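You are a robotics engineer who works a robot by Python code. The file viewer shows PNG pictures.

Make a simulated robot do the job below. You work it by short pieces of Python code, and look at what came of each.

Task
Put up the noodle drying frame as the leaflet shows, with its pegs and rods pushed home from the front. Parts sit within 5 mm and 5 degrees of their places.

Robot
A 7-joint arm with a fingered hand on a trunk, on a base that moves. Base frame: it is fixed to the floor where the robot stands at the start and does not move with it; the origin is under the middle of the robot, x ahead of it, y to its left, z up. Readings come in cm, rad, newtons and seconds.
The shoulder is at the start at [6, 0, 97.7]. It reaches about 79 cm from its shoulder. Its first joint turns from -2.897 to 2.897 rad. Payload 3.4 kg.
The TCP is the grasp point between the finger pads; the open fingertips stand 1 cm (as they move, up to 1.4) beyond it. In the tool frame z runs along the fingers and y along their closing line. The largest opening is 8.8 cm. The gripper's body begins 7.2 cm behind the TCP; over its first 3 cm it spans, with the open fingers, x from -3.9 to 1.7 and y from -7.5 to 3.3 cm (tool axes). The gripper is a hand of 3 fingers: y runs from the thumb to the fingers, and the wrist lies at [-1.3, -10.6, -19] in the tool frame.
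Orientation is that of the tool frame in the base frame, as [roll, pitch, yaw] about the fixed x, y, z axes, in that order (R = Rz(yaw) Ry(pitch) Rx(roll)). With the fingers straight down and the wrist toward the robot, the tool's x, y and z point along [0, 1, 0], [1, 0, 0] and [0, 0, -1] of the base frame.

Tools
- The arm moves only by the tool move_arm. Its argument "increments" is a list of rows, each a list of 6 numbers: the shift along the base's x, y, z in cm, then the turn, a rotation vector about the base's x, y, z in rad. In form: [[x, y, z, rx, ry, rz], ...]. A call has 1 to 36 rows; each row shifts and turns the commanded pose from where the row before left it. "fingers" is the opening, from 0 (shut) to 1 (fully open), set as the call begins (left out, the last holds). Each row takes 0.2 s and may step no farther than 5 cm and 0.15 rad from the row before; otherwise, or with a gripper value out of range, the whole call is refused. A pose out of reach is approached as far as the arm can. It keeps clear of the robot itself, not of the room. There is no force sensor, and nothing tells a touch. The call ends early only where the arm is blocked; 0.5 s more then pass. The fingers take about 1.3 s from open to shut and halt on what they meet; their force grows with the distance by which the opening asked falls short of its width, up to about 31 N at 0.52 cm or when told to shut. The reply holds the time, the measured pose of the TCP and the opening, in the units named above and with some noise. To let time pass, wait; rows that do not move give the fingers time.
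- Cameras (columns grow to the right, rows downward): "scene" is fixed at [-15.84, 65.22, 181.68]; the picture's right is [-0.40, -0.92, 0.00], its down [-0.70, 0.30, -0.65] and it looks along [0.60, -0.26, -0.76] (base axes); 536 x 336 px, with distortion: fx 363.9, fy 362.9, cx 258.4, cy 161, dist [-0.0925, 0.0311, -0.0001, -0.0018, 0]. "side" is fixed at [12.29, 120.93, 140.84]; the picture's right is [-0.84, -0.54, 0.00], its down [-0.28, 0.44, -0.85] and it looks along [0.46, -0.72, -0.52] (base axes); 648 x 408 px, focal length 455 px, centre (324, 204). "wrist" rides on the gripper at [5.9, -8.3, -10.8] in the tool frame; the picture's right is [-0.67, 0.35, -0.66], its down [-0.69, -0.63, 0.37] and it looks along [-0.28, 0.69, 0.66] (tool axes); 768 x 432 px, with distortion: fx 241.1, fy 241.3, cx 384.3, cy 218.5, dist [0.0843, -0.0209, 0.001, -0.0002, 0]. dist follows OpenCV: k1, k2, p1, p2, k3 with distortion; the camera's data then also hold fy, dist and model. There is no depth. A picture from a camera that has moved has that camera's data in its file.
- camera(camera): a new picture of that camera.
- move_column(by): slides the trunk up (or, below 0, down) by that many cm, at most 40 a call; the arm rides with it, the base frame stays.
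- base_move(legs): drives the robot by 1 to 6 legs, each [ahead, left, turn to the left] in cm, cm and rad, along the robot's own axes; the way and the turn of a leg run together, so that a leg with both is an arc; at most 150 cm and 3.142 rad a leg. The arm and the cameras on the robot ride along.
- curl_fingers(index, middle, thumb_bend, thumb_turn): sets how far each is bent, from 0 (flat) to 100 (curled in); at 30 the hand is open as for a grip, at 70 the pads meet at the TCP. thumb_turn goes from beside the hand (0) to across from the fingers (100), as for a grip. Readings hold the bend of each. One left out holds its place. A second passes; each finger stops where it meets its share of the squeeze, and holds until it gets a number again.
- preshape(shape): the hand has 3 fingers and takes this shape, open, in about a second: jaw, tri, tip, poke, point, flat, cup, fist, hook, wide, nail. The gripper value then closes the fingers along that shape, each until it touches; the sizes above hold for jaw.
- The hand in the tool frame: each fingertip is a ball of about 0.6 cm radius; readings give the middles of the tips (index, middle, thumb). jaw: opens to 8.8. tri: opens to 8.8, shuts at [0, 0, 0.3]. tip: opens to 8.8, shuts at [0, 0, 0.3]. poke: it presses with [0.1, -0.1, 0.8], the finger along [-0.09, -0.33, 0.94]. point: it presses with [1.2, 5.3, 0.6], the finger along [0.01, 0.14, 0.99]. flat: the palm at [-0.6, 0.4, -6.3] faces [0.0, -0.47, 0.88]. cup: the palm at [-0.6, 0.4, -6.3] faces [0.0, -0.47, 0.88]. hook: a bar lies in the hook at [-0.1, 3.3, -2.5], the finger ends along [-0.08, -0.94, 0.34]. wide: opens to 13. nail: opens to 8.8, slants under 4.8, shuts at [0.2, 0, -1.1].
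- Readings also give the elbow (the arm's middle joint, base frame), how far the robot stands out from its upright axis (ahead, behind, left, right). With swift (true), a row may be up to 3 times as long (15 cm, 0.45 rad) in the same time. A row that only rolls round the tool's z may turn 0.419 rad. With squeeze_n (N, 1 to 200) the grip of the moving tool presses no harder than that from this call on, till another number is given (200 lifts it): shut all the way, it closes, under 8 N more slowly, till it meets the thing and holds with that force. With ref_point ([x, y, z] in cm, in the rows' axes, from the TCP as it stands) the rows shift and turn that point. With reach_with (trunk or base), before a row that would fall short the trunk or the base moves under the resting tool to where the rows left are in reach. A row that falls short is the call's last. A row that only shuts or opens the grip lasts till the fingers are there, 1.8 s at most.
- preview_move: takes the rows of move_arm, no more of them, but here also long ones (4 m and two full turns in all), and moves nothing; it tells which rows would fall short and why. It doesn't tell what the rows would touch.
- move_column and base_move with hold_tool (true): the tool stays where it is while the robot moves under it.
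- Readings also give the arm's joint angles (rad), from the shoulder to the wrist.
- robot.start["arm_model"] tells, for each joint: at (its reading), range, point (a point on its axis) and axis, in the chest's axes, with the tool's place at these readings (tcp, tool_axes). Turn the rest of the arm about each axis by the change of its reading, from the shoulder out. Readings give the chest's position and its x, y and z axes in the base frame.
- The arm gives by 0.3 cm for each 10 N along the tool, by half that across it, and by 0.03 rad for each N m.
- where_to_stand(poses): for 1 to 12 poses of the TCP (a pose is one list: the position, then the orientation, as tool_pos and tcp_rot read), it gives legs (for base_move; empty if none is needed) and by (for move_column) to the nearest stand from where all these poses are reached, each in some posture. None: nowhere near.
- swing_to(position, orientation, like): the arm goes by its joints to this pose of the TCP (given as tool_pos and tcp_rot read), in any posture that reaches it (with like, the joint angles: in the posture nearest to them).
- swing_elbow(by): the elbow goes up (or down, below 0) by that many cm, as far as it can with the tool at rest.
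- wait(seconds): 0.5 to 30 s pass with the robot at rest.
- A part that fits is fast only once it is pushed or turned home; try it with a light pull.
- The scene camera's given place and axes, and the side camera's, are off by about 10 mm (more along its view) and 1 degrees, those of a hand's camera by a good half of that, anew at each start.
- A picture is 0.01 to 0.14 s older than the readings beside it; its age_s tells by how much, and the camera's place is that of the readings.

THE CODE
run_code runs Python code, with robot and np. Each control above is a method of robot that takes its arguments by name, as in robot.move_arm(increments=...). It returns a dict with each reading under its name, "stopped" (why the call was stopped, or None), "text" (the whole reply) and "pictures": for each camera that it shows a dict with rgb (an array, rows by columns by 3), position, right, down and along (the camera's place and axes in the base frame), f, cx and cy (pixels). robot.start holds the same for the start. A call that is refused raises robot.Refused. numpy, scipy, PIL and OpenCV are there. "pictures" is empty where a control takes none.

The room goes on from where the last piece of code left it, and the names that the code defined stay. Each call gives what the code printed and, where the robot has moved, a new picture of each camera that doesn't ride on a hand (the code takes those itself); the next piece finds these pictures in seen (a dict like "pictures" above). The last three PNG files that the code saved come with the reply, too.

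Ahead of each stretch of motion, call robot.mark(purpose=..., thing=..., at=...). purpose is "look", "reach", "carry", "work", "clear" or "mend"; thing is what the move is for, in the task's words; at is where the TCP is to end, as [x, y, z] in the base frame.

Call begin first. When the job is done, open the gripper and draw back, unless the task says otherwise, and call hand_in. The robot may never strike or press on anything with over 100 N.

Request:
begin()

```text
The code runs in /workdir/runs/start0.
time_s: 0.0
tool_pos: [21.58, 51.6, 101.78]
tcp_rot: [3.14, 0.002, 1.57]
grip_width: 8.74
shape: jaw
bend: [30.0, 30.0, 30.0, 97.0]
fingertips: [[0.51, 4.94, 0.22], [-0.92, 5.05, 0.29], [0.06, -5.05, 0.07]]
joint angles: [-1.609, 0.733, -0.318, 0.775, -0.422, 1.531, 1.374]
elbow: [6.55, 19.8, 114.98]
trunk travel left (down, up): [-45.0, 14.0]
robot x, y, heading: [0.17, 0.1, -0.001]
stands out: [28.1, 24.5, 59.3, 23.6]
chest position: [-0.24, 0.22, 97.6]
chest axes: [[1.0, 0.0, 0.0008], [0.0, 1.0, -0.0015], [-0.0008, 0.0015, 1.0]]
at 0 s; pictures: scene, side
```

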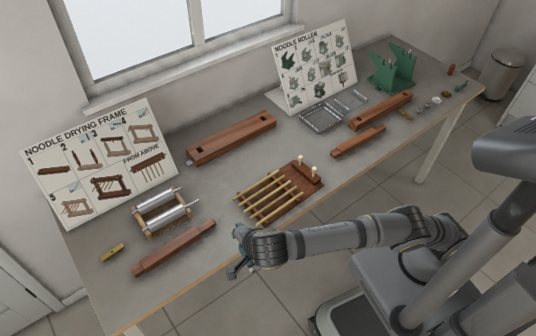

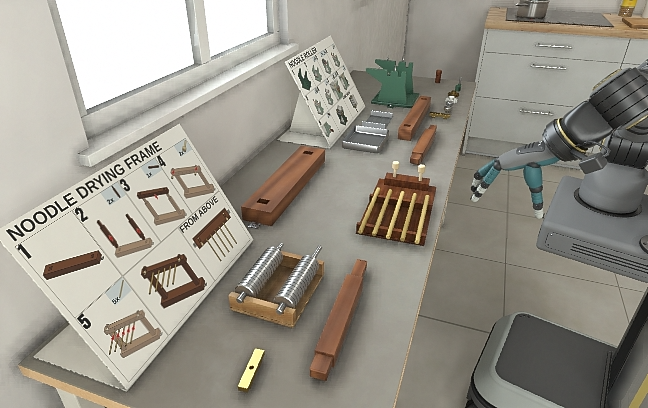

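```python
import cv2, numpy as np
from PIL import Image
st=robot.start
print(st.keys())
print({k:v for k,v in st.items() if k not in('pictures','text')})
for k,p in st['pictures'].items():
    print(k,{a:b for a,b in p.items() if a!='rgb'})
def up(img,box,s,name):
    x0,y0,x1,y1=box
    im=cv2.resize(img[y0:y1,x0:x1],None,fx=s,fy=s,interpolation=cv2.INTER_CUBIC)
    Image.fromarray(im).save(name)
sc=st['pictures']['scene'];sd=st['pictures']['side']
up(sd['rgb'],(0,110,270,400),4,'a.png')
up(sc['rgb'],(10,85,190,240),6,'b.png')
w=robot.camera(camera='wrist')
print(w.keys())
Image.fromarray(w['pictures']['wrist']['rgb']).save('c.png')
```

```text
dict_keys(['stopped', 'text', 'time_s', 'tool_pos', 'tcp_rot', 'grip_width', 'shape', 'bend', 'fingertips', 'joint angles', 'elbow', 'trunk travel left (down, up)', 'robot x, y, heading', 'stands out', 'chest position', 'chest axes', 'pictures', 'arm_model'])
{'stopped': None, 'time_s': 0.0, 'tool_pos': [21.58, 51.6, 101.78], 'tcp_rot': [3.14, 0.002, 1.57], 'grip_width': 8.74, 'shape': 'jaw', 'bend': [30.0, 30.0, 30.0, 97.0], 'fingertips': [[0.51, 4.94, 0.22], [-0.92, 5.05, 0.29], [0.06, -5.05, 0.07]], 'joint angles': [-1.609, 0.733, -0.318, 0.775, -0.422, 1.531, 1.374], 'elbow': [6.55, 19.8, 114.98], 'trunk travel left (down, up)': [-45.0, 14.0], 'robot x, y, heading': [0.17, 0.1, -0.001], 'stands out': [28.1, 24.5, 59.3, 23.6], 'chest position': [-0.24, 0.22, 97.6], 'chest axes': [[1.0, 0.0, 0.0008], [0.0, 1.0, -0.0015], [-0.0008, 0.0015, 1.0]], 'arm_model': {'at': [-1.60954, 0.73339, -0.318, 0.77458, -0.42202, 1.53048, 1.37323], 'range': [[-2.86234, 2.86234], [-1.46608, 2.05949], [-2.56563, 2.56563], [0.03491, 2.56563], [-2.86234, 2.86234], [-2.00713, 2.00713], [-3.00197, 3.00197]], 'point': [[6.07, -0.12, -15.32], [6.08, -0.15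, 0.03], [5.88, 5.07, 5.84], [6.39, 19.7, 17.23], [7.43, 29.28, 21.43], [11.26, 49.97, 23.28], [15.46, 49.98, 17.69]], 'axis': [[-0.0008, 0.0015, -1.0], [-0.9992, -0.0388, 0.0008], [-0.0253, 0.6678, 0.7439], [-0.9583, 0.1956, -0.2082], [0.1809, 0.9796, 0.0876], [-0.7837, 0.1974, -0.589], [0.6011, 0.0017, -0.7992]], 'slides': [False, False, False, False, False, False, False], 'tcp': [21.83, 51.28, 4.3], 'tool_axes': [[-0.0001, 1.0, 0.002], [1.0, 0.0001, -0.0009], [-0.0009, 0.002, -1.0]]}}
scene {'position': array([-15.84,  65.22, 181.68]), 'right': array([-0.3967, -0.9179,  0.    ]), 'down': array([-0.6989,  0.3021, -0.6483]), 'along': array([ 0.5951, -0.2572, -0.7614]), 'f': 363.9, 'cx': 258.4, 'cy': 161.0, 'fy': 362.9, 'dist': array([-0.0925,  0.0311, -0.0001, -0.0018,  0.    ]), 'model': 'radial', 'age_s': 0.033}
wrist {'position': array([ 13.18,  57.39, 112.65]), 'right': array([ 0.3481, -0.6696,  0.6561]), 'down': array([-0.6292, -0.6857, -0.366 ]), 'along': array([ 0.695 , -0.2854, -0.6601]), 'f': 241.1, 'cx': 384.3, 'cy': 218.5, 'fy': 241.3, 'dist': array([ 0.0843, -0.0209,  0.001 , -0.0002,  0.    ]), 'model': 'radial', 'age_s': 0.02}
side {'position': array([ 12.29, 120.93, 140.84]), 'right': array([-0.8412, -0.5407,  0.    ]), 'down': array([-0.2819,  0.4386, -0.8533]), 'along': array([ 0.4614, -0.7179, -0.5214]), 'f': 455.0, 'cx': 324.0, 'cy': 204.0, 'age_s': 0.04}
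dict_keys(['stopped', 'text', 'taken', 'pictures'])
at 0 s; pictures: a.png, b.png, c.png
```

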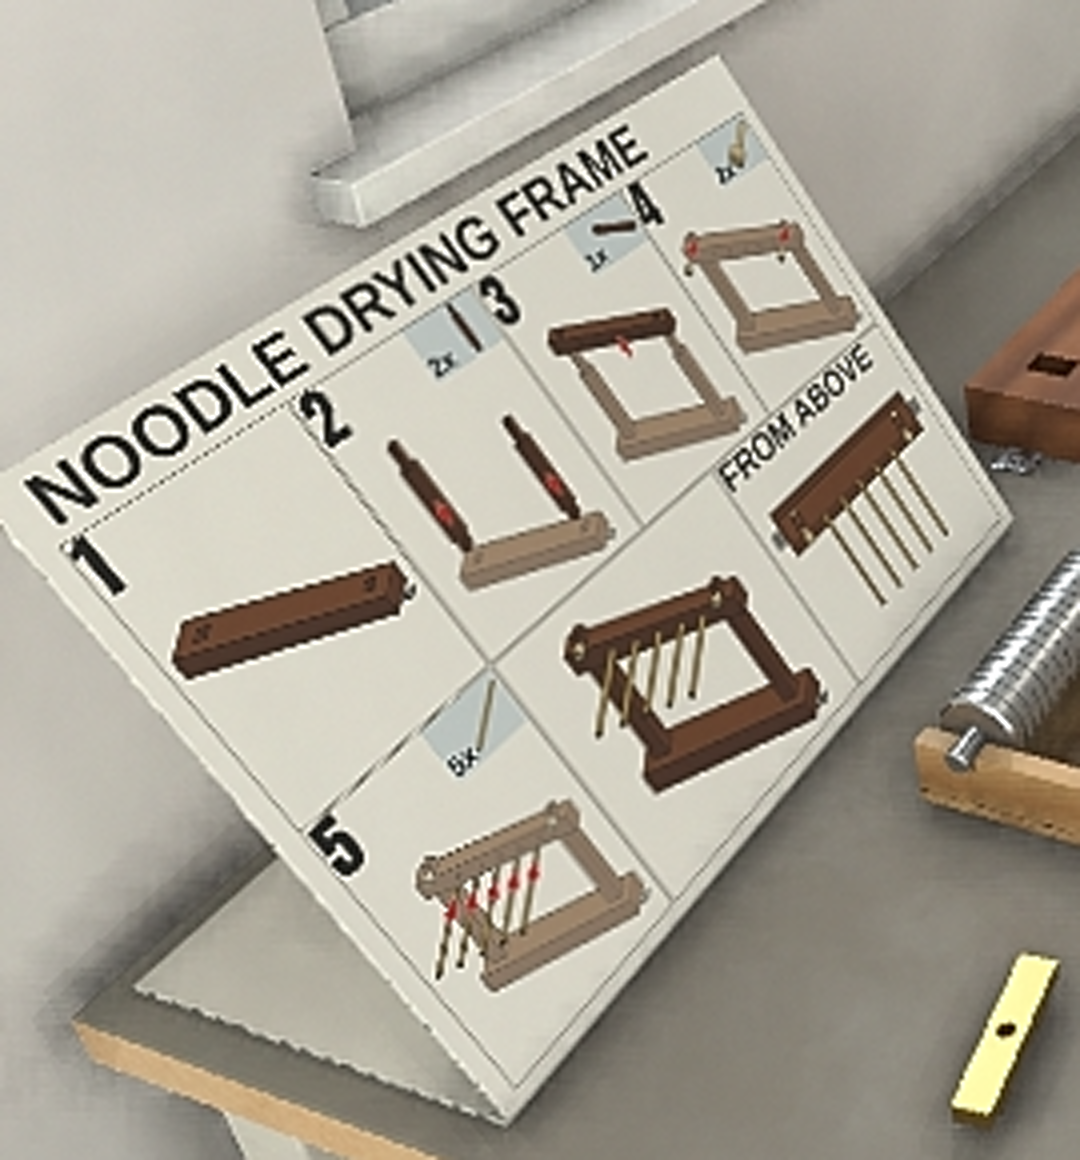

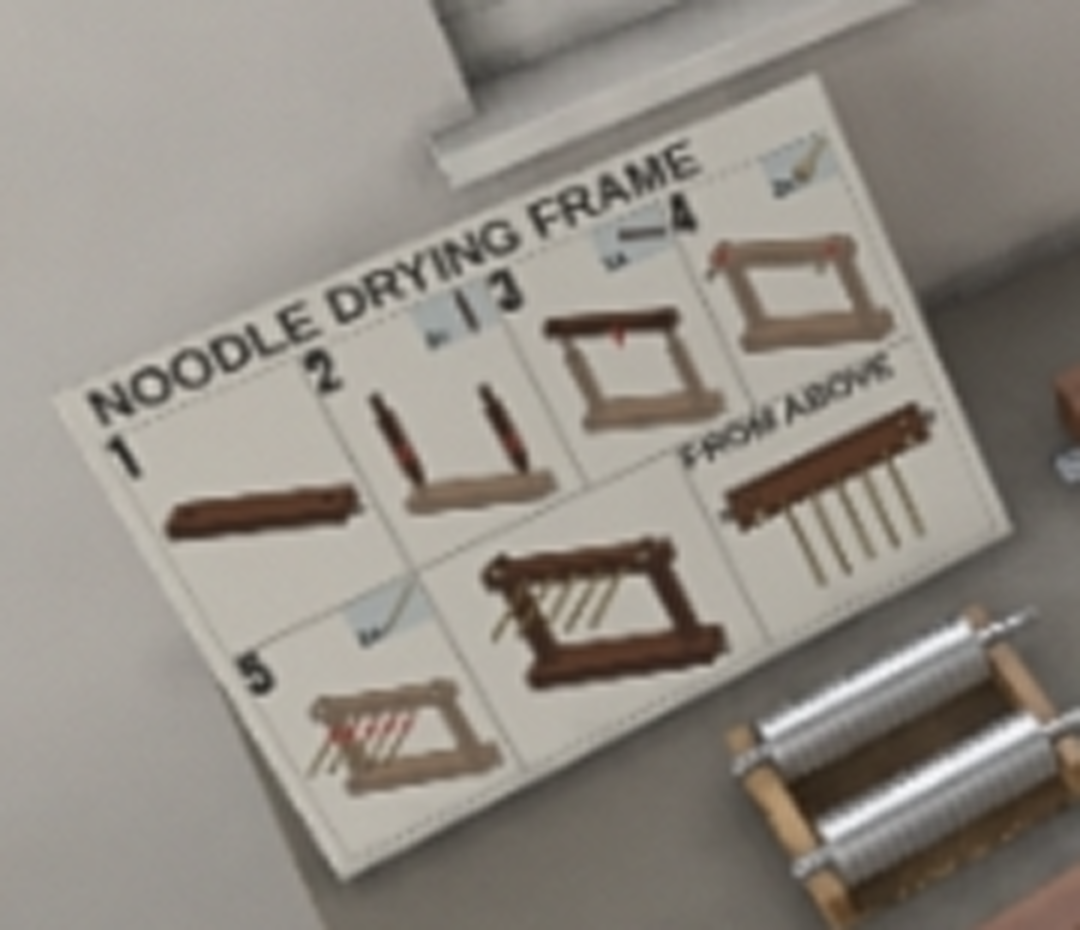

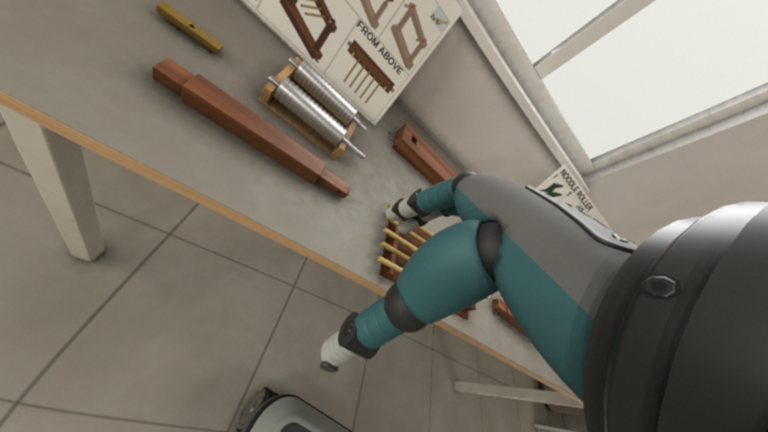

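```python
def grab(cam,n=6):
    ps=[robot.camera(camera=cam)['pictures'][cam] for _ in range(n)]
    p=dict(ps[-1]); p['rgb']=np.mean([q['rgb'].astype(float) for q in ps],0).round().astype(np.uint8)
    return p
SC=grab('scene',10);SD=grab('side',10);W0=grab('wrist',8)
def upg(img,box,s,name,grid=10):
    x0,y0,x1,y1=box
    im=cv2.resize(img[y0:y1,x0:x1],None,fx=s,fy=s,interpolation=cv2.INTER_CUBIC).copy()
    if grid:
        for x in range((x0//grid+1)*grid,x1,grid):
            X=int((x-x0+.5)*s); cv2.line(im,(X,0),(X,8),(255,255,0),1)
            if x%(2*grid)==0: cv2.putText(im,str(x),(X-12,20),0,0.4,(0,0,255),1)
        for y in range((y0//grid+1)*grid,y1,grid):
            Y=int((y-y0+.5)*s); cv2.line(im,(0,Y),(8,Y),(255,255,0),1)
            if y%(2*grid)==0: cv2.putText(im,str(y),(10,Y+4),0,0.4,(0,0,255),1)
    Image.fromarray(im).save(name)
upg(SD['rgb'],(220,130,460,400),4,'a.png')
upg(SC['rgb'],(170,80,430,240),5,'b.png')
upg(SD['rgb'],(330,40,480,190),7,'c.png')
```

```text
at 0 s; pictures: a.png, b.png, c.png
```

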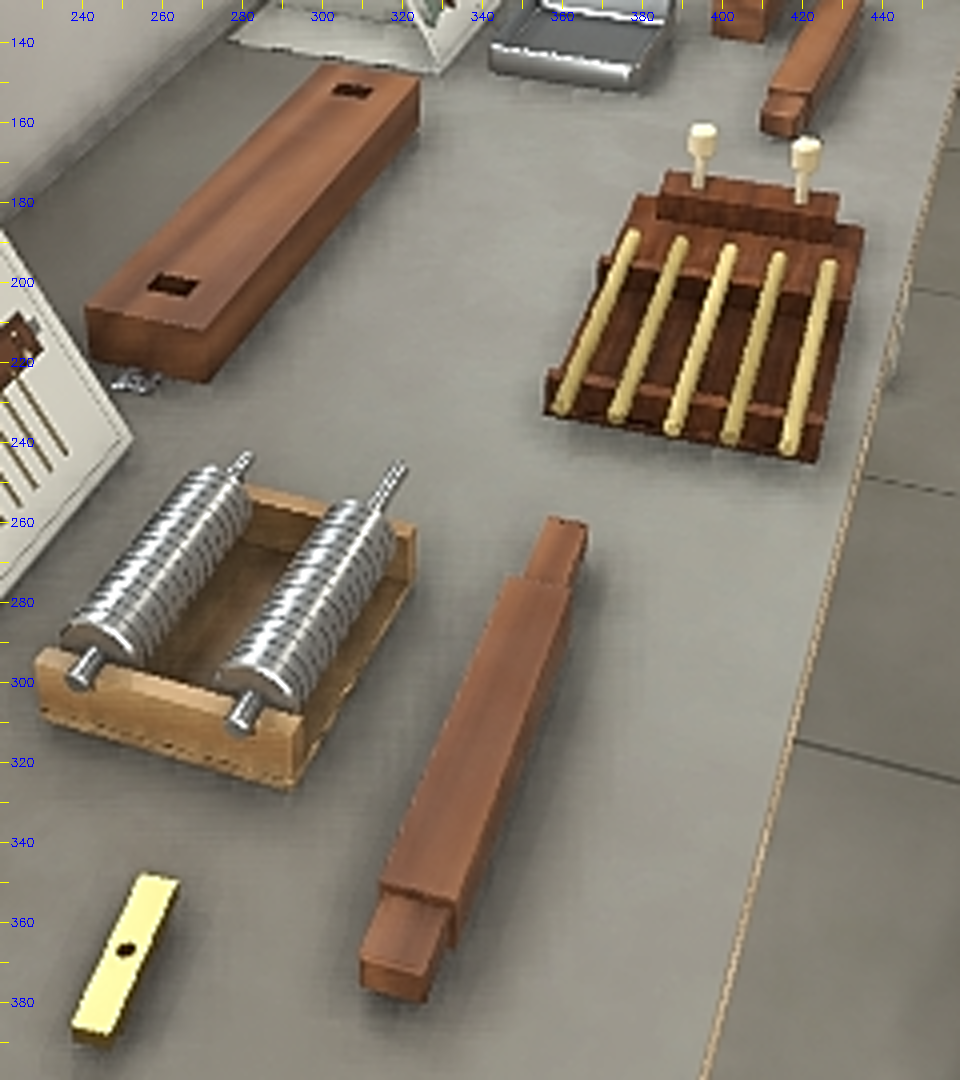

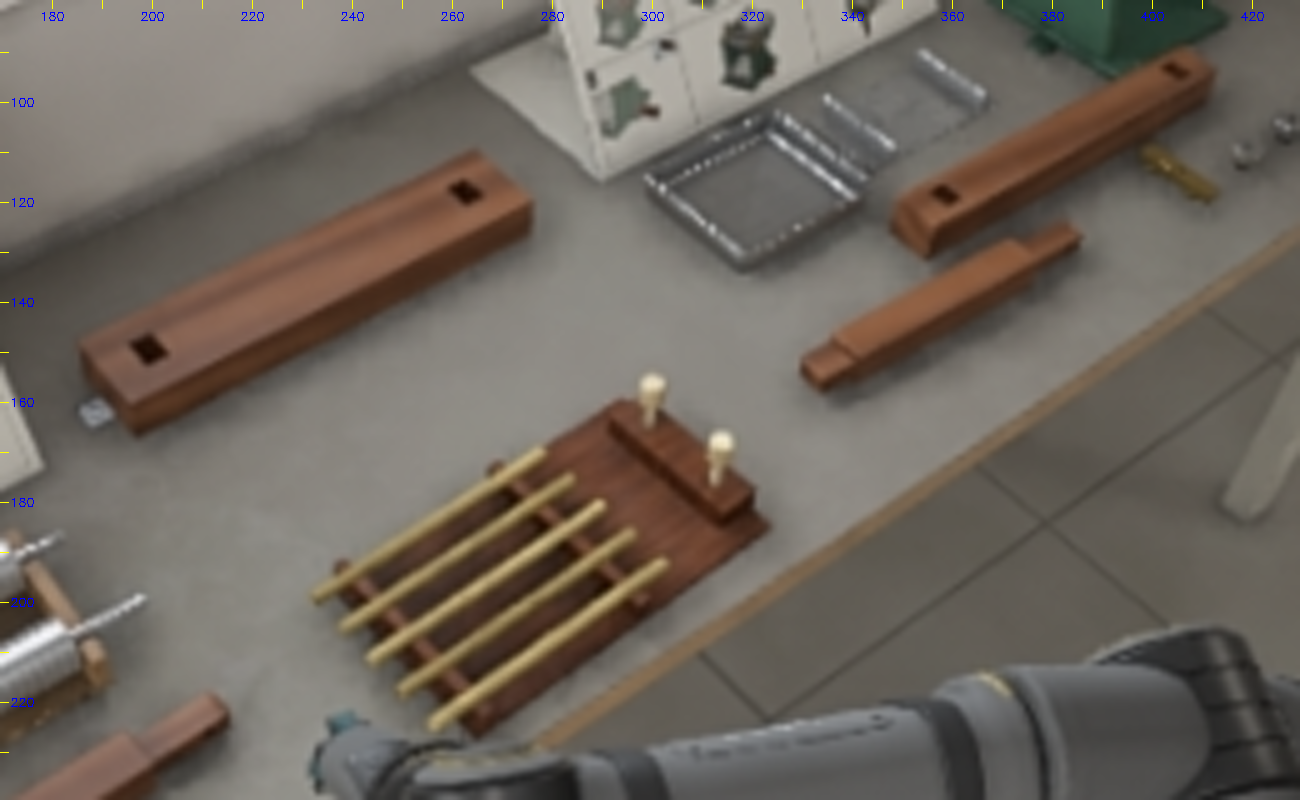

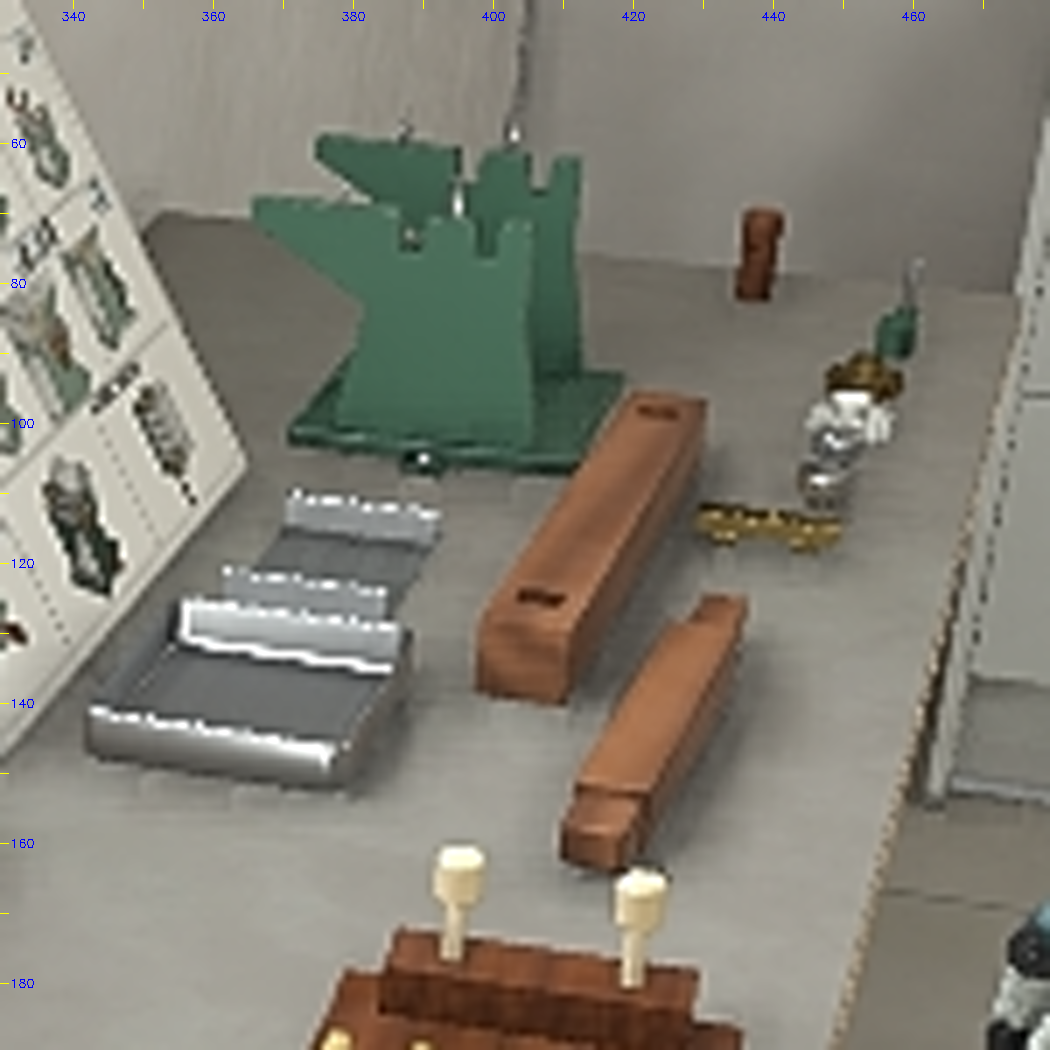

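```python
upg(SC['rgb'],(320,80,430,170),11,'a.png')
upg(W0['rgb'],(130,0,480,220),4,'b.png',20)
upg(SC['rgb'],(90,170,240,290),8,'c.png')
```

```text
at 0 s; pictures: a.png, b.png, c.png
```

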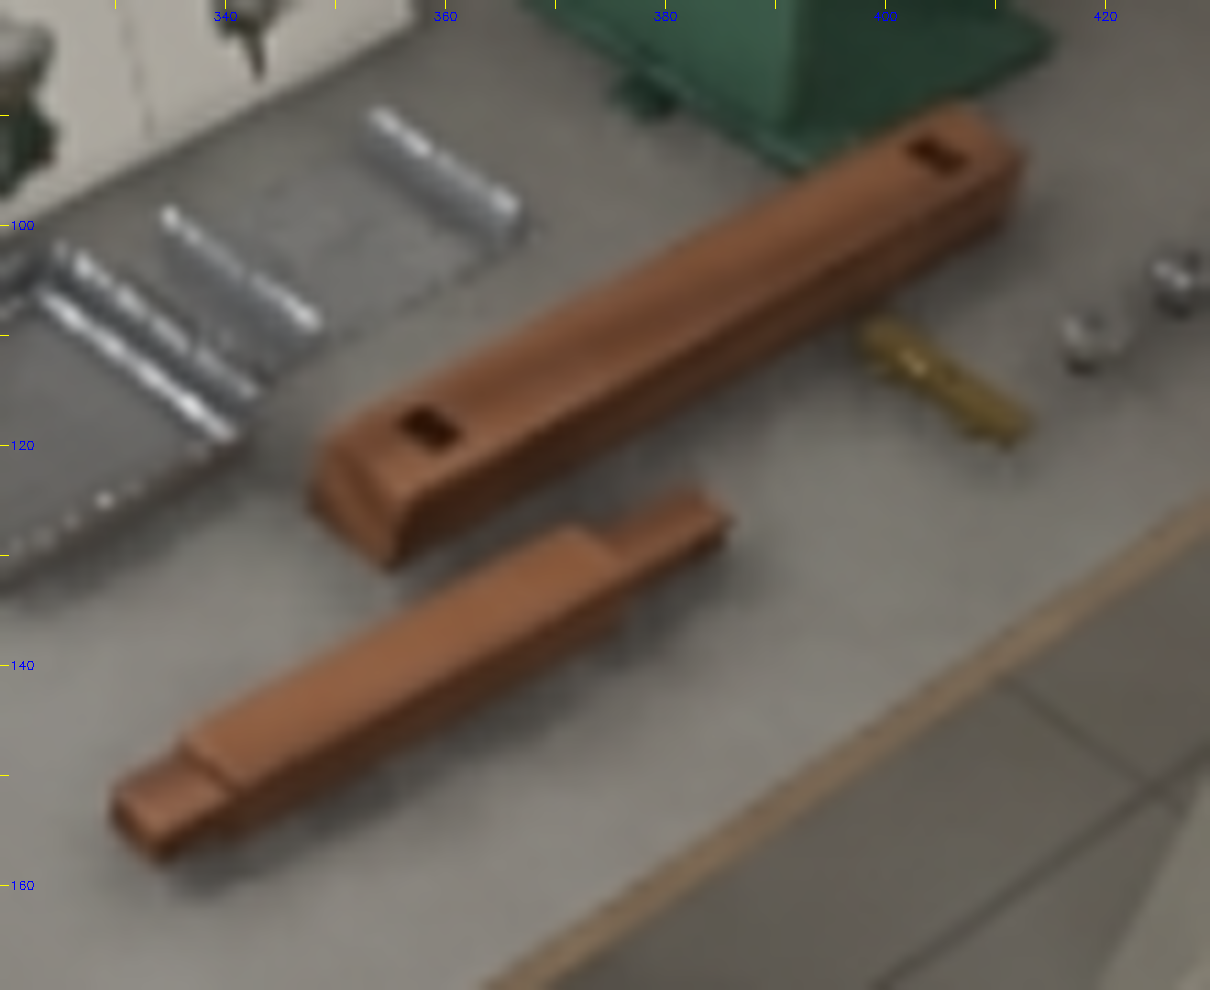

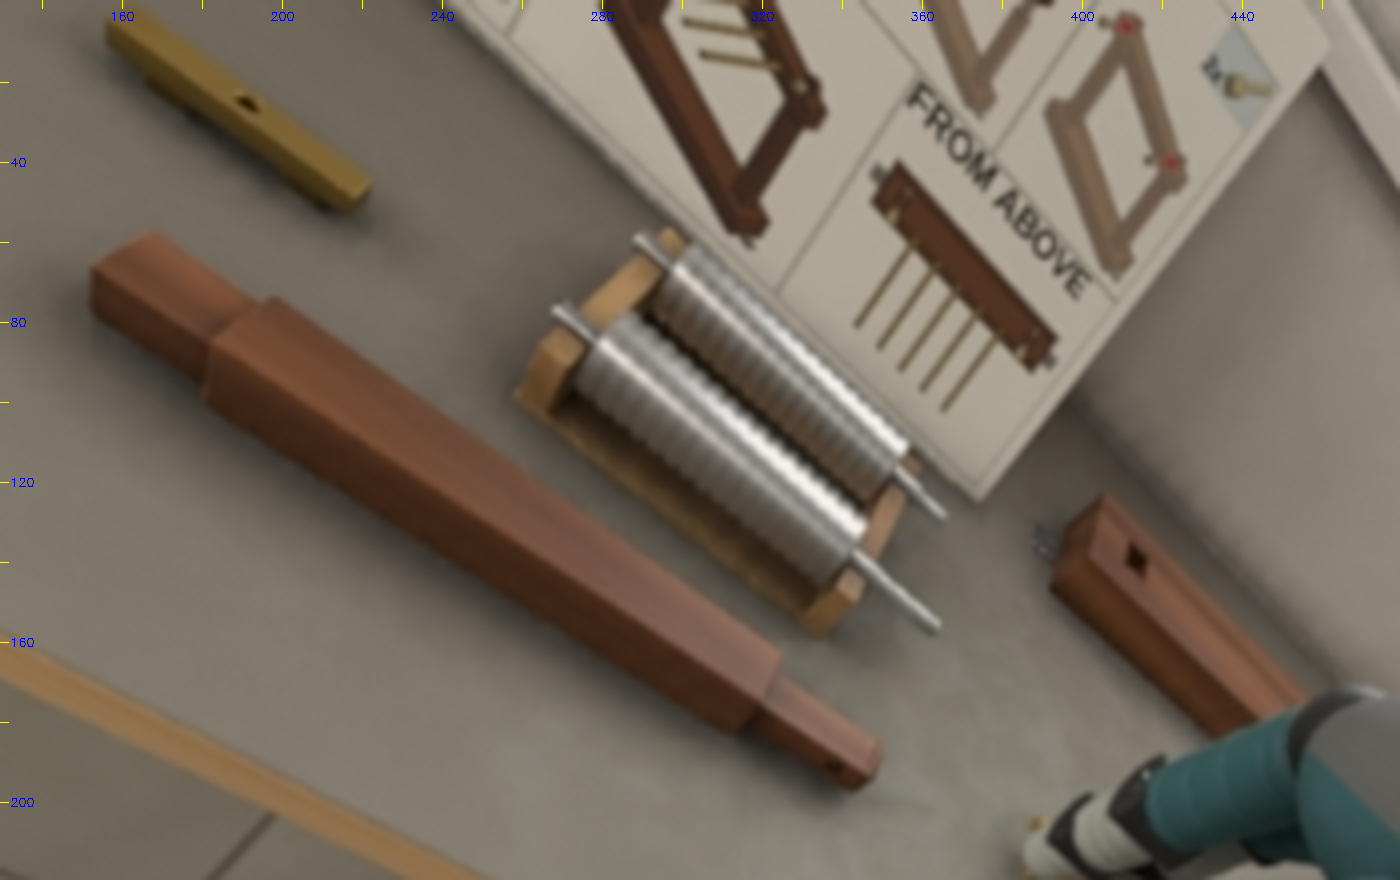

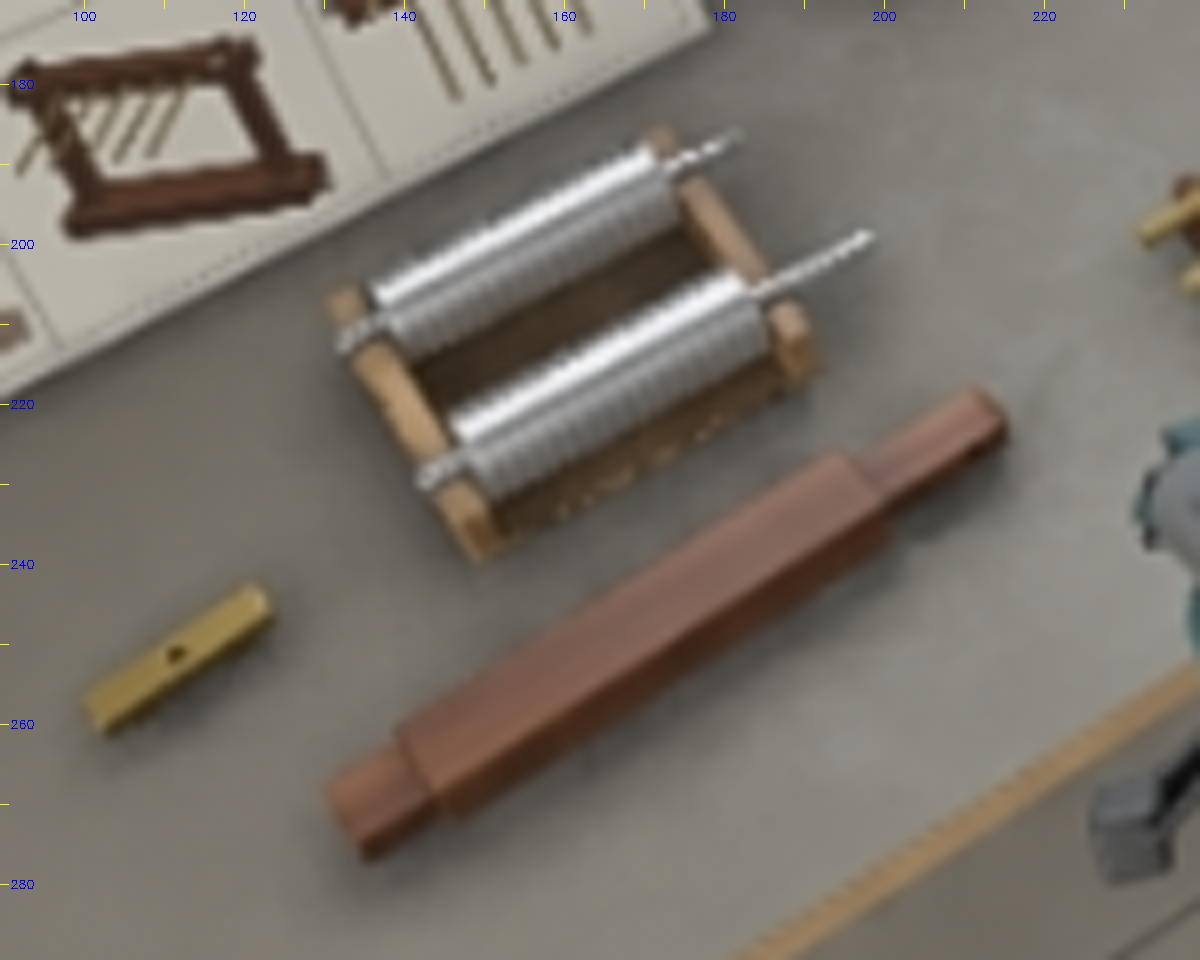

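```python
from scipy.spatial.transform import Rotation as Rot
from scipy.optimize import least_squares
def Kd(p):
    K=np.array([[p['f'],0,p['cx']],[0,p.get('fy',p['f']),p['cy']],[0,0,1.]])
    d=np.array(p.get('dist',np.zeros(5)),float)
    return K,d
def camR(p):
    M=np.array([p['right'],p['down'],p['along']]).T
    u,_,v=np.linalg.svd(M); return u@v
def ray(p,uv):
    K,d=Kd(p)
    n=cv2.undistortPointsIter(np.array([[uv]],float),K,d,None,None,(3,50,1e-9))[0,0]
    v=camR(p)@np.array([n[0],n[1],1]); return np.array(p['position'],float),v/np.linalg.norm(v)
def proj(p,X):
    K,d=Kd(p); X=np.atleast_2d(np.array(X,float))
    c=(X-p['position'])@camR(p)
    x=c[:,0]/c[:,2];y=c[:,1]/c[:,2];r2=x*x+y*y
    k=1+d[0]*r2+d[1]*r2*r2+d[4]*r2**3
    xd=x*k+2*d[2]*x*y+d[3]*(r2+2*x*x); yd=y*k+d[2]*(r2+2*y*y)+2*d[3]*x*y
    return np.c_[K[0,0]*xd+K[0,2],K[1,1]*yd+K[1,2]]
def onz(p,uv,z,ax=2):
    o,v=ray(p,uv); return o+v*(z-o[ax])/v[ax]
def tri(*obs):
    A=np.zeros((3,3));b=np.zeros(3);rs=[]
    for p,uv in obs:
        o,v=ray(p,uv);M=np.eye(3)-np.outer(v,v);A+=M;b+=M@o;rs.append((o,M))
    X=np.linalg.solve(A,b)
    return X,[round(float(np.linalg.norm(M@(X-o))),2) for o,M in rs]
np.set_printoptions(precision=2,suppress=True,linewidth=150)
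def A(x,y,x0,y0,s): return (x/s+x0-.5,y/s+y0-.5)
sd_=lambda x,y:A(x,y,220,130,4)
sc_=lambda x,y:A(x,y,170,80,5)
sd2=lambda x,y:A(x,y,330,40,7)
sc2=lambda x,y:A(x,y,320,80,11)
sc3=lambda x,y:A(x,y,90,170,8)
w_=lambda x,y:A(x,y,130,0,4)
pts={
'mortL':[(SD,sd_(172,285)),(SC,sc_(148,349)),(W0,w_(1136,558))],
'mortR':[(SD,sd_(352,91)),(SC,sc_(464,191))],
'base FL top':[(SD,sd_(206,332)),(SC,sc_(133,406)),(W0,w_(1092,535))],
'base BL top':[(SD,sd_(86,311)),(SC,sc_(80,345)),(W0,w_(1104,494))],
'base FL bot':[(SD,sd_(210,382)),(SC,sc_(137,436)),(W0,w_(1050,584))],
'base FR top':[(SD,sd_(420,78)),(SC,sc_(533,201))],
'peg1':[(SD,sd_(703,131)),(SC,sc_(652,382))],
'peg2':[(SD,sd_(806,145)),(SC,sc_(721,440))],
'brass hole':[(SD,sd_(126,949)),(SC,sc3(177,654)),(W0,w_(247,101))],
'barmortL':[(SD,sd2(541,598)),(SC,sc2(430,429))],
'barmortR':[(SD,sd2(657,412)),(SC,sc2(937,154))],
'rod1 L':[(SD,sd_(561,408)),(SC,sc_(316,598))],
'rod1 R':[(SD,sd_(634,234)),(SC,sc_(543,452))],
'rod5 L':[(SD,sd_(789,448)),(SC,sc_(433,724))],
'rod5 R':[(SD,sd_(829,264)),(SC,sc_(665,564))],
'post1 sh far L':[(SD,sd_(381,882)),(SC,sc3(395,735)),(W0,w_(274,296))],
'post1 sh near L':[(SD,sd_(453,902)),(SC,sc3(440,797)),(W0,w_(211,342))],
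'post1 sh far R':[(SD,sd_(508,577)),(SC,sc3(838,450)),(W0,w_(783,657))],
'post1 sh near R':[(SD,sd_(571,588)),(SC,sc3(885,500)),(W0,w_(757,703))],
'post2 sh far L':[(SD,sd2(577,785)),(SC,sc2(182,745))],
'post2 sh near L':[(SD,sd2(646,795)),(SC,sc2(238,787))],
}
for k,v in pts.items(): print(k,*tri(*v), tri(*v[:2])[0])
```

```text
mortL [76.24 48.63 82.39] [1.03, 0.93, 0.9] [75.13 49.77 83.9 ]
mortR [81.06 21.97 84.32] [0.65, 0.65] [81.06 21.97 84.32]
base FL top [70.95 51.89 83.07] [0.64, 0.66, 0.36] [70.57 52.33 83.52]
base BL top [79.34 53.05 81.82] [1.0, 1.03, 0.89] [78.09 54.19 83.33]
base FL bot [71.4  51.49 78.81] [0.83, 0.82, 0.79] [70.5  52.46 80.17]
base FR top [78.02 17.43 84.29] [0.74, 0.74] [78.02 17.43 84.29]
peg1 [54.97 19.07 87.08] [0.35, 0.35] [54.97 19.07 87.08]
peg2 [48.48 17.17 87.03] [0.33, 0.33] [48.48 17.17 87.03]
brass hole [48.63 86.19 79.15] [0.71, 0.76, 0.65] [47.86 86.62 80.83]
barmortL [ 65.32 -12.7   84.64] [0.58, 0.58] [ 65.32 -12.7   84.64]
barmortR [ 70.53 -39.73  85.06] [0.67, 0.67] [ 70.53 -39.73  85.06]
rod1 L [50.65 45.89 82.04] [0.39, 0.39] [50.65 45.89 82.04]
rod1 R [55.65 26.97 82.67] [0.49, 0.49] [55.65 26.97 82.67]
rod5 L [38.48 42.59 82.18] [0.23, 0.23] [38.48 42.59 82.18]
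rod5 R [43.67 23.56 82.57] [0.46, 0.46] [43.67 23.56 82.57]
post1 sh far L [41.21 78.67 80.56] [0.62, 0.88, 0.67] [40.55 79.3  82.17]
post1 sh near L [38.17 77.78 80.4 ] [0.63, 0.76, 0.63] [37.71 78.32 81.8 ]
post1 sh far R [46.15 59.55 81.06] [0.64, 1.03, 0.95] [45.53 60.63 82.59]
post1 sh near R [43.04 58.72 81.22] [0.62, 0.84, 0.87] [42.63 59.61 82.55]
post2 sh far L [56.63  2.78 83.21] [0.6, 0.6] [56.63  2.78 83.21]
post2 sh near L [53.92  2.19 83.35] [0.41, 0.41] [53.92  2.19 83.35]
at 0 s; pictures: none, as the robot has not moved
```

```python
upg(SC['rgb'],(290,140,536,336),5,'a.png')
upg(SD['rgb'],(440,60,648,408),3,'b.png')
ps=[robot.camera(camera='wrist') for _ in range(6)]
for q in ps: 
    p=q['pictures']['wrist'];print(p['position'],p['along']*100,p['right']*100,p['age_s'])
print(ps[0]['text'],ps[0]['taken'])
for uv in [(396,395),(430,250),(455,150),(470,100)]: print(onz(SD,uv,79.5))
for uv in [(120,332),(200,280),(330,197),(480,92)]: print(onz(SC,uv,79.5))
import inspect
print([m for m in dir(robot) if not m.startswith('_')])
```

```text
[ 13.18  57.39 112.65] [ 69.5  -28.54 -66.01] [ 34.81 -66.96  65.61] 0.02
[ 13.18  57.39 112.65] [ 69.5  -28.54 -66.01] [ 34.81 -66.96  65.61] 0.02
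[ 13.18  57.39 112.65] [ 69.5  -28.54 -66.01] [ 34.81 -66.96  65.61] 0.02
[ 13.18  57.39 112.65] [ 69.5  -28.54 -66.01] [ 34.81 -66.96  65.61] 0.02
[ 13.18  57.39 112.65] [ 69.5  -28.54 -66.01] [ 34.81 -66.96  65.61] 0.02
[ 13.18  57.39 112.65] [ 69.5  -28.54 -66.01] [ 34.81 -66.96  65.61] 0.02
taken 
[26.93 77.74 79.5 ]
[36.2  40.23 79.5 ]
[ 49.18 -14.21  79.5 ]
[ 60.39 -65.46  79.5 ]
[23.16 88.84 79.5 ]
[28.9  64.36 79.5 ]
[39.44 14.66 79.5 ]
[ 61.89 -79.63  79.5 ]
['Refused', 'start']
at 0 s; pictures: a.png, b.png
```

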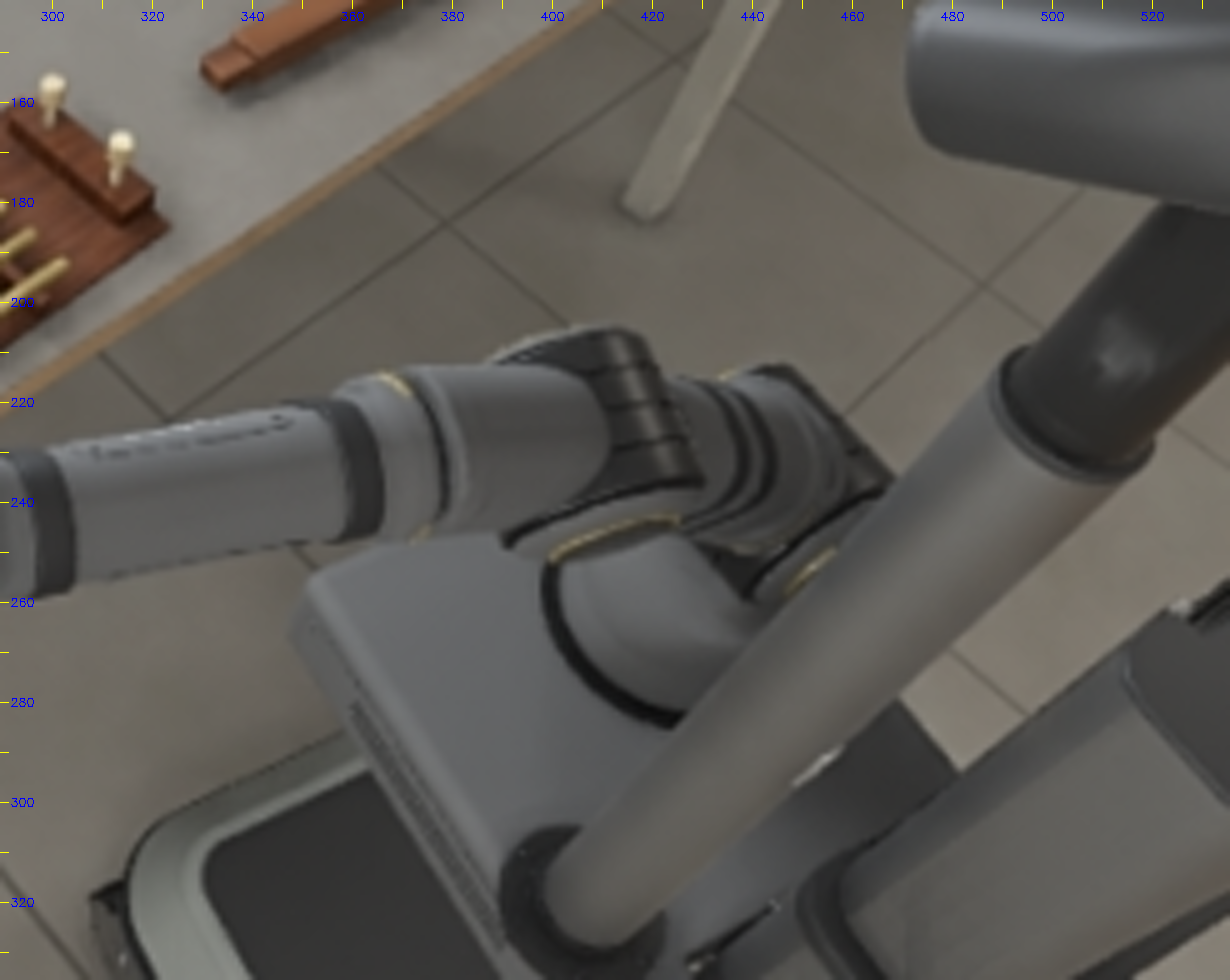

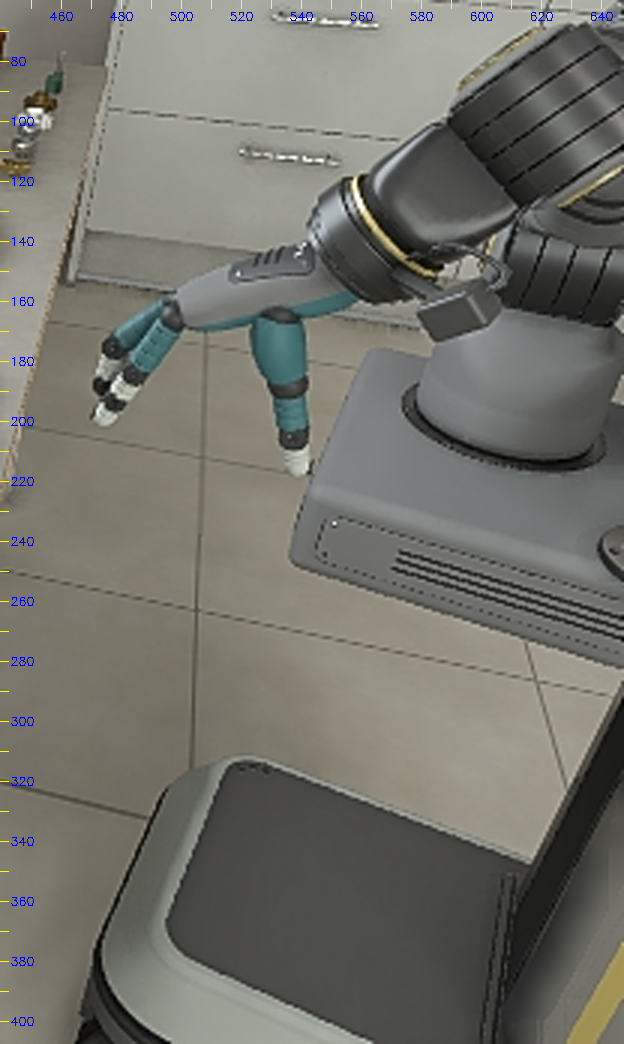

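```python
print('platform corner',tri((SD,(542.7,222.7)),(SC,(352.4,257))), onz(SD,(563,176),82.3))
print('img noise',np.abs(ps[0]['pictures']['wrist']['rgb'].astype(int)-ps[1]['pictures']['wrist']['rgb']).mean())
AM=st['arm_model'];Q0=np.array(AM['at']);PT=np.array(AM['point']);AX=np.array(AM['axis']);AX/=np.linalg.norm(AX,axis=1)[:,None]
RNG=np.array(AM['range'])
R0=np.array(AM['tool_axes']).T;u,_,v=np.linalg.svd(R0);R0=u@v;P0=np.array(AM['tcp'])
def rv(a): return cv2.Rodrigues(np.array(a,float))[0]
def fk(q,full=False):
    R=np.eye(3);t=np.zeros(3);ps=[];axs=[]
    for i in range(7):
        ps.append(R@PT[i]+t);axs.append(R@AX[i])
        Ri=rv(AX[i]*(q[i]-Q0[i]));ti=PT[i]-Ri@PT[i]
        t=R@ti+t;R=R@Ri
    if full: return R@P0+t,R@R0,np.array(ps),np.array(axs)
    return R@P0+t,R@R0
def rlog(R): return Rot.from_matrix(R).as_rotvec()
def ik(p,R,q0,it=60,center=0.0):
    q=np.array(q0,float)
    for k in range(it):
        pp,RR,ps,axs=fk(q,True)
        e=np.r_[(p-pp)/30,rlog(R@RR.T)]
        if np.linalg.norm(e)<1e-4 and center==0: break
        J=np.r_[np.cross(axs,pp-ps).T/30,axs.T]
        Jp=J.T@np.linalg.inv(J@J.T+1e-3*np.eye(6))
        dq=Jp@e
        if center:
            m=(q-RNG.mean(1))/(RNG[:,1]-RNG[:,0])*2
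            dq+=(np.eye(7)-np.linalg.pinv(J)@J)@(-center*m**3)
        s=max(1,np.abs(dq).max()/0.3);q=np.clip(q+dq/s,RNG[:,0],RNG[:,1])
    pp,RR=fk(q)
    return q,np.linalg.norm(p-pp)+30*np.linalg.norm(rlog(R@RR.T))
print(fk(Q0,True))
print(fk(np.zeros(7),True))
r=robot.preview_move(increments=[[20,15,-15,0,0,0.2]]);print(r)
```

```text
platform corner (array([16.69, 20.99, 82.72]), [0.37, 0.37]) [16.89 -7.53 82.3 ]
img noise 3.4585342721193415
(array([21.83, 51.28,  4.3 ]), array([[-0.,  1., -0.],
       [ 1.,  0.,  0.],
       [ 0., -0., -1.]]), array([[  6.07,  -0.12, -15.32],
       [  6.08,  -0.15,   0.03],
       [  5.88,   5.07,   5.84],
       [  6.39,  19.7 ,  17.23],
       [  7.43,  29.28,  21.43],
       [ 11.26,  49.97,  23.28],
       [ 15.46,  49.98,  17.69]]), array([[-0.  ,  0.  , -1.  ],
       [-1.  , -0.04,  0.  ],
       [-0.03,  0.67,  0.74],
       [-0.96,  0.2 , -0.21],
       [ 0.18,  0.98,  0.09],
       [-0.78,  0.2 , -0.59],
       [ 0.6 ,  0.  , -0.8 ]]))
(array([ 9.11,  1.01, 78.66]), array([[ 0. , -0.8,  0.6],
       [ 1. , -0. , -0. ],
       [ 0. ,  0.6,  0.8]]), array([[  6.07,  -0.12, -15.32],
       [  6.08,  -0.14,   0.03],
       [  6.09,  -0.15,   7.84],
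       [  9.52,  -0.18,  26.07],
       [  6.11,  -0.19,  36.01],
       [  6.13,  -0.23,  57.14],
       [  6.14,  -0.24,  64.13]]), array([[-0.,  0., -1.],
       [-0.,  1.,  0.],
       [ 0., -0.,  1.],
       [-0.,  1.,  0.],
       [ 0., -0.,  1.],
       [ 0.,  1.,  0.],
       [ 0., -0.,  1.]]))
{'stopped': None, 'text': 'would fall short: row 1 (row 1: the arm is stretched; short by 22.4 cm and 0.157 rad; no clear posture reaches the last pose from here; it does with the base 14.1 cm ahead and 14.1 to the left; with reach_with the robot looks for a place from which the rows are in reach)\nfingertips at the last pose, as now bent (base frame): [[46.4, 67.9, 86.7], [46.8, 66.6, 86.6], [36.8, 65.5, 86.8]]', 'would fall short': 'row 1 (row 1: the arm is stretched; short by 22.4 cm and 0.157 rad; no clear posture reaches the last pose from here; it does with the base 14.1 cm ahead and 14.1 to the left; with reach_with the robot looks for a place from which the rows are in reach)', 'fingertips at the last pose, as now bent (base frame)': [[46.4, 67.9, 86.7], [46.8, 66.6, 86.6], [36.8, 65.5, 86.8]], 'pictures': {}}
at 0 s; pictures: scene, side
```

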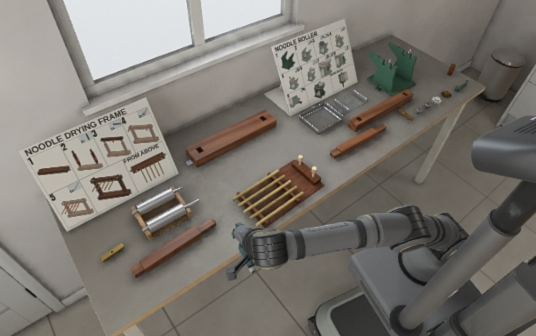

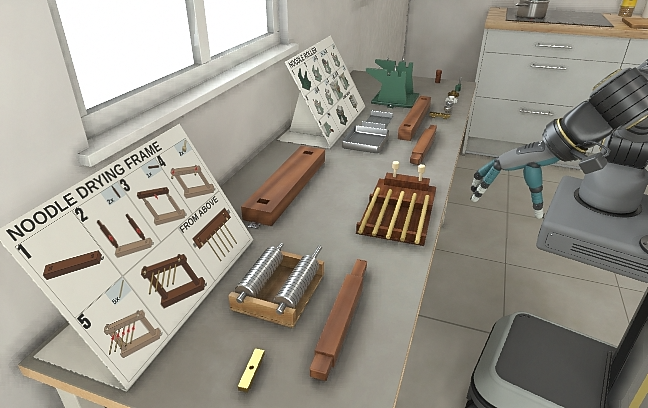

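```python
TH=np.radians(13.0)
def Rz(a): return rv([0,0,a])
def Rx(a): return rv([a,0,0])
def Ry(a): return rv([0,a,0])
RT=Rz(TH)
def toT(X): return np.array(X)@RT
def toB(X): return np.array(X)@RT.T
for k in ['mortL','mortR','peg1','peg2','barmortL','barmortR','rod1 L','rod1 R','rod5 L','post1 sh far L','post1 sh near R','post2 sh far L']: print(k,toT(tri(*pts[k])[0]))
print('leaflet',toT(onz(SD,(126,392),79.5)),toT(onz(SD,(253,239),79.5)),toT(tri((SD,(179,124)),(SC,(145.5,97)))[0]))
print('leaflet2',toT(tri((SD,(329,147)),(SC,(289.5,115.5)))[0]),toT(tri((SD,(285,62)),(SC,(271.5,39.5)))[0]))
RD=np.array([[0,1,0],[1,0,0],[0,0,-1.]])  # fingers down, y_tool = n
def sim(path,stand,q0=Q0,n=8):
    q=np.array(q0);out=[]
    p0,R0_=fk(q)
    for p,R in path:
        p=np.array(p,float)-stand
        for i in range(1,n+1):
            s=i/n
            q,e=ik(p0+(p-p0)*s,rv(rlog(R@R0_.T)*s)@R0_,q,8,0.3)
        q,e=ik(p,R,q)
        p0,R0_=p,R
        print('  ',p+stand,'q',q,'err %.2f'%e,'elbow',fk(q,True)[2][3]+stand)
    return q
for al in (20,30):
  a=np.radians(al)
  for stand in ([21,20,102],[21,28,102]):
    print(al,stand)
    sim([((56.5,57.5,81),Rx(a)@RD),((85,30.2,100),Rx(a-np.pi/2)@RD),((85,30.2,92),Rx(a-np.pi/2)@RD),((55,-20,81),Rx(a)@RD),((85,2,92),Rx(a-np.pi/2)@RD)],np.array(stand))
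```

```text
mortL [85.23 30.23 82.39]
mortR [83.92  3.17 84.32]
peg1 [57.85  6.21 87.08]
peg2 [51.1   5.82 87.03]
barmortL [ 60.79 -27.06  84.64]
barmortR [ 59.79 -54.58  85.06]
rod1 L [59.67 33.32 82.04]
rod1 R [60.29 13.76 82.67]
rod5 L [47.07 32.84 82.18]
post1 sh far L [57.85 67.38 80.56]
post1 sh near R [55.15 47.53 81.22]
post2 sh far L [ 55.81 -10.03  83.21]
leaflet [83.04 83.23 79.5 ] [83.21 40.58 79.5 ] [ 96.5   42.   105.67]
leaflet2 [81.3  -8.73 81.21] [ 97.22 -11.54 106.24]
20 [21, 20, 102]
   [56.5 57.5 81. ] q [-1.74  0.71 -0.81  2.06 -0.54 -0.01  1.87] err 0.00 elbow [ 26.43  38.8  120.21]
   [ 85.   30.2 100. ] q [-0.79  1.1  -0.65  0.82 -0.77  1.18  0.33] err 0.00 elbow [ 45.69  35.85 111.39]
   [85.  30.2 92. ] q [-0.81  1.24 -0.67  0.85 -0.75  1.12  0.48] err 0.00 elbow [ 46.21  36.88 107.85]
   [ 55. -20.  81.] q [ 0.82  1.09 -0.68  1.23 -1.79 -1.43  1.47] err 0.00 elbow [ 42.14   0.57 111.56]
   [85.  2. 92.] q [-0.68  1.2  -1.09  1.45 -0.79  0.31  0.64] err 0.00 elbow [ 48.3   33.05 110.11]
20 [21, 28, 102]
   [56.5 57.5 81. ] q [-0.46  0.4   0.41  2.33 -2.15  0.48  2.96] err 0.00 elbow [ 38.24  34.88 124.75]
   [ 85.   30.2 100. ] q [-0.65  0.87 -0.44  1.16 -1.11  1.05  0.51] err 0.00 elbow [ 45.4   39.96 116.44]
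   [85.  30.2 92. ] q [-0.79  1.1  -0.7   1.18 -0.89  0.9   0.61] err 0.00 elbow [ 45.78  43.65 111.56]
   [ 55. -20.  81.] q [ 1.25  1.61 -0.77  0.05 -1.65 -1.6   1.96] err 1.18 elbow [33.03  2.53 98.48]
   [85.  2. 92.] q [ 2.86  1.69 -1.61  0.03 -2.32 -2.01  3.  ] err 182.24 elbow [ 1.27 24.01 99.14]
30 [21, 20, 102]
   [56.5 57.5 81. ] q [-1.74  0.73 -0.84  2.15 -0.24 -0.26  1.67] err 0.00 elbow [ 26.3   39.13 119.85]
   [ 85.   30.2 100. ] q [-0.78  1.02 -0.62  0.87 -0.67  1.12  0.35] err 0.00 elbow [ 45.31  34.95 113.4 ]
   [85.  30.2 92. ] q [-0.8   1.14 -0.64  0.94 -0.68  1.03  0.51] err 0.00 elbow [ 45.81  36.2  110.5 ]
   [ 55. -20.  81.] q [ 1.63  1.29  0.83  0.99 -0.01  1.24 -1.05] err 0.00 elbow [ 28.15  -5.92 106.95]
   [85.  2. 92.] q [-0.68  1.18 -1.17  1.45 -0.01  0.24 -0.03] err 0.00 elbow [ 48.22  32.74 110.79]
30 [21, 28, 102]
   [56.5 57.5 81. ] q [ 0.39  0.95  1.18  2.41 -2.43  0.89  2.71] err 0.00 elbow [ 48.6   22.48 116.09]
   [ 85.   30.2 100. ] q [-0.38  0.76 -0.02  1.17 -1.27  1.11  0.56] err 0.00 elbow [ 46.13  35.31 118.5 ]
   [85.  30.2 92. ] q [-0.72  0.97 -0.59  1.23 -0.89  0.85  0.63] err 0.00 elbow [ 45.77  41.63 114.31]
   [ 55. -20.  81.] q [ 1.45  1.5   0.82  0.42 -0.07  1.52 -1.06] err 4.51 elbow [ 32.7    2.21 101.46]
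   [85.  2. 92.] q [-0.44  1.13 -1.08  1.39 -0.05  0.13 -0.12] err 0.00 elbow [ 50.31  35.53 111.58]
at 0 s; pictures: none, as the robot has not moved
```

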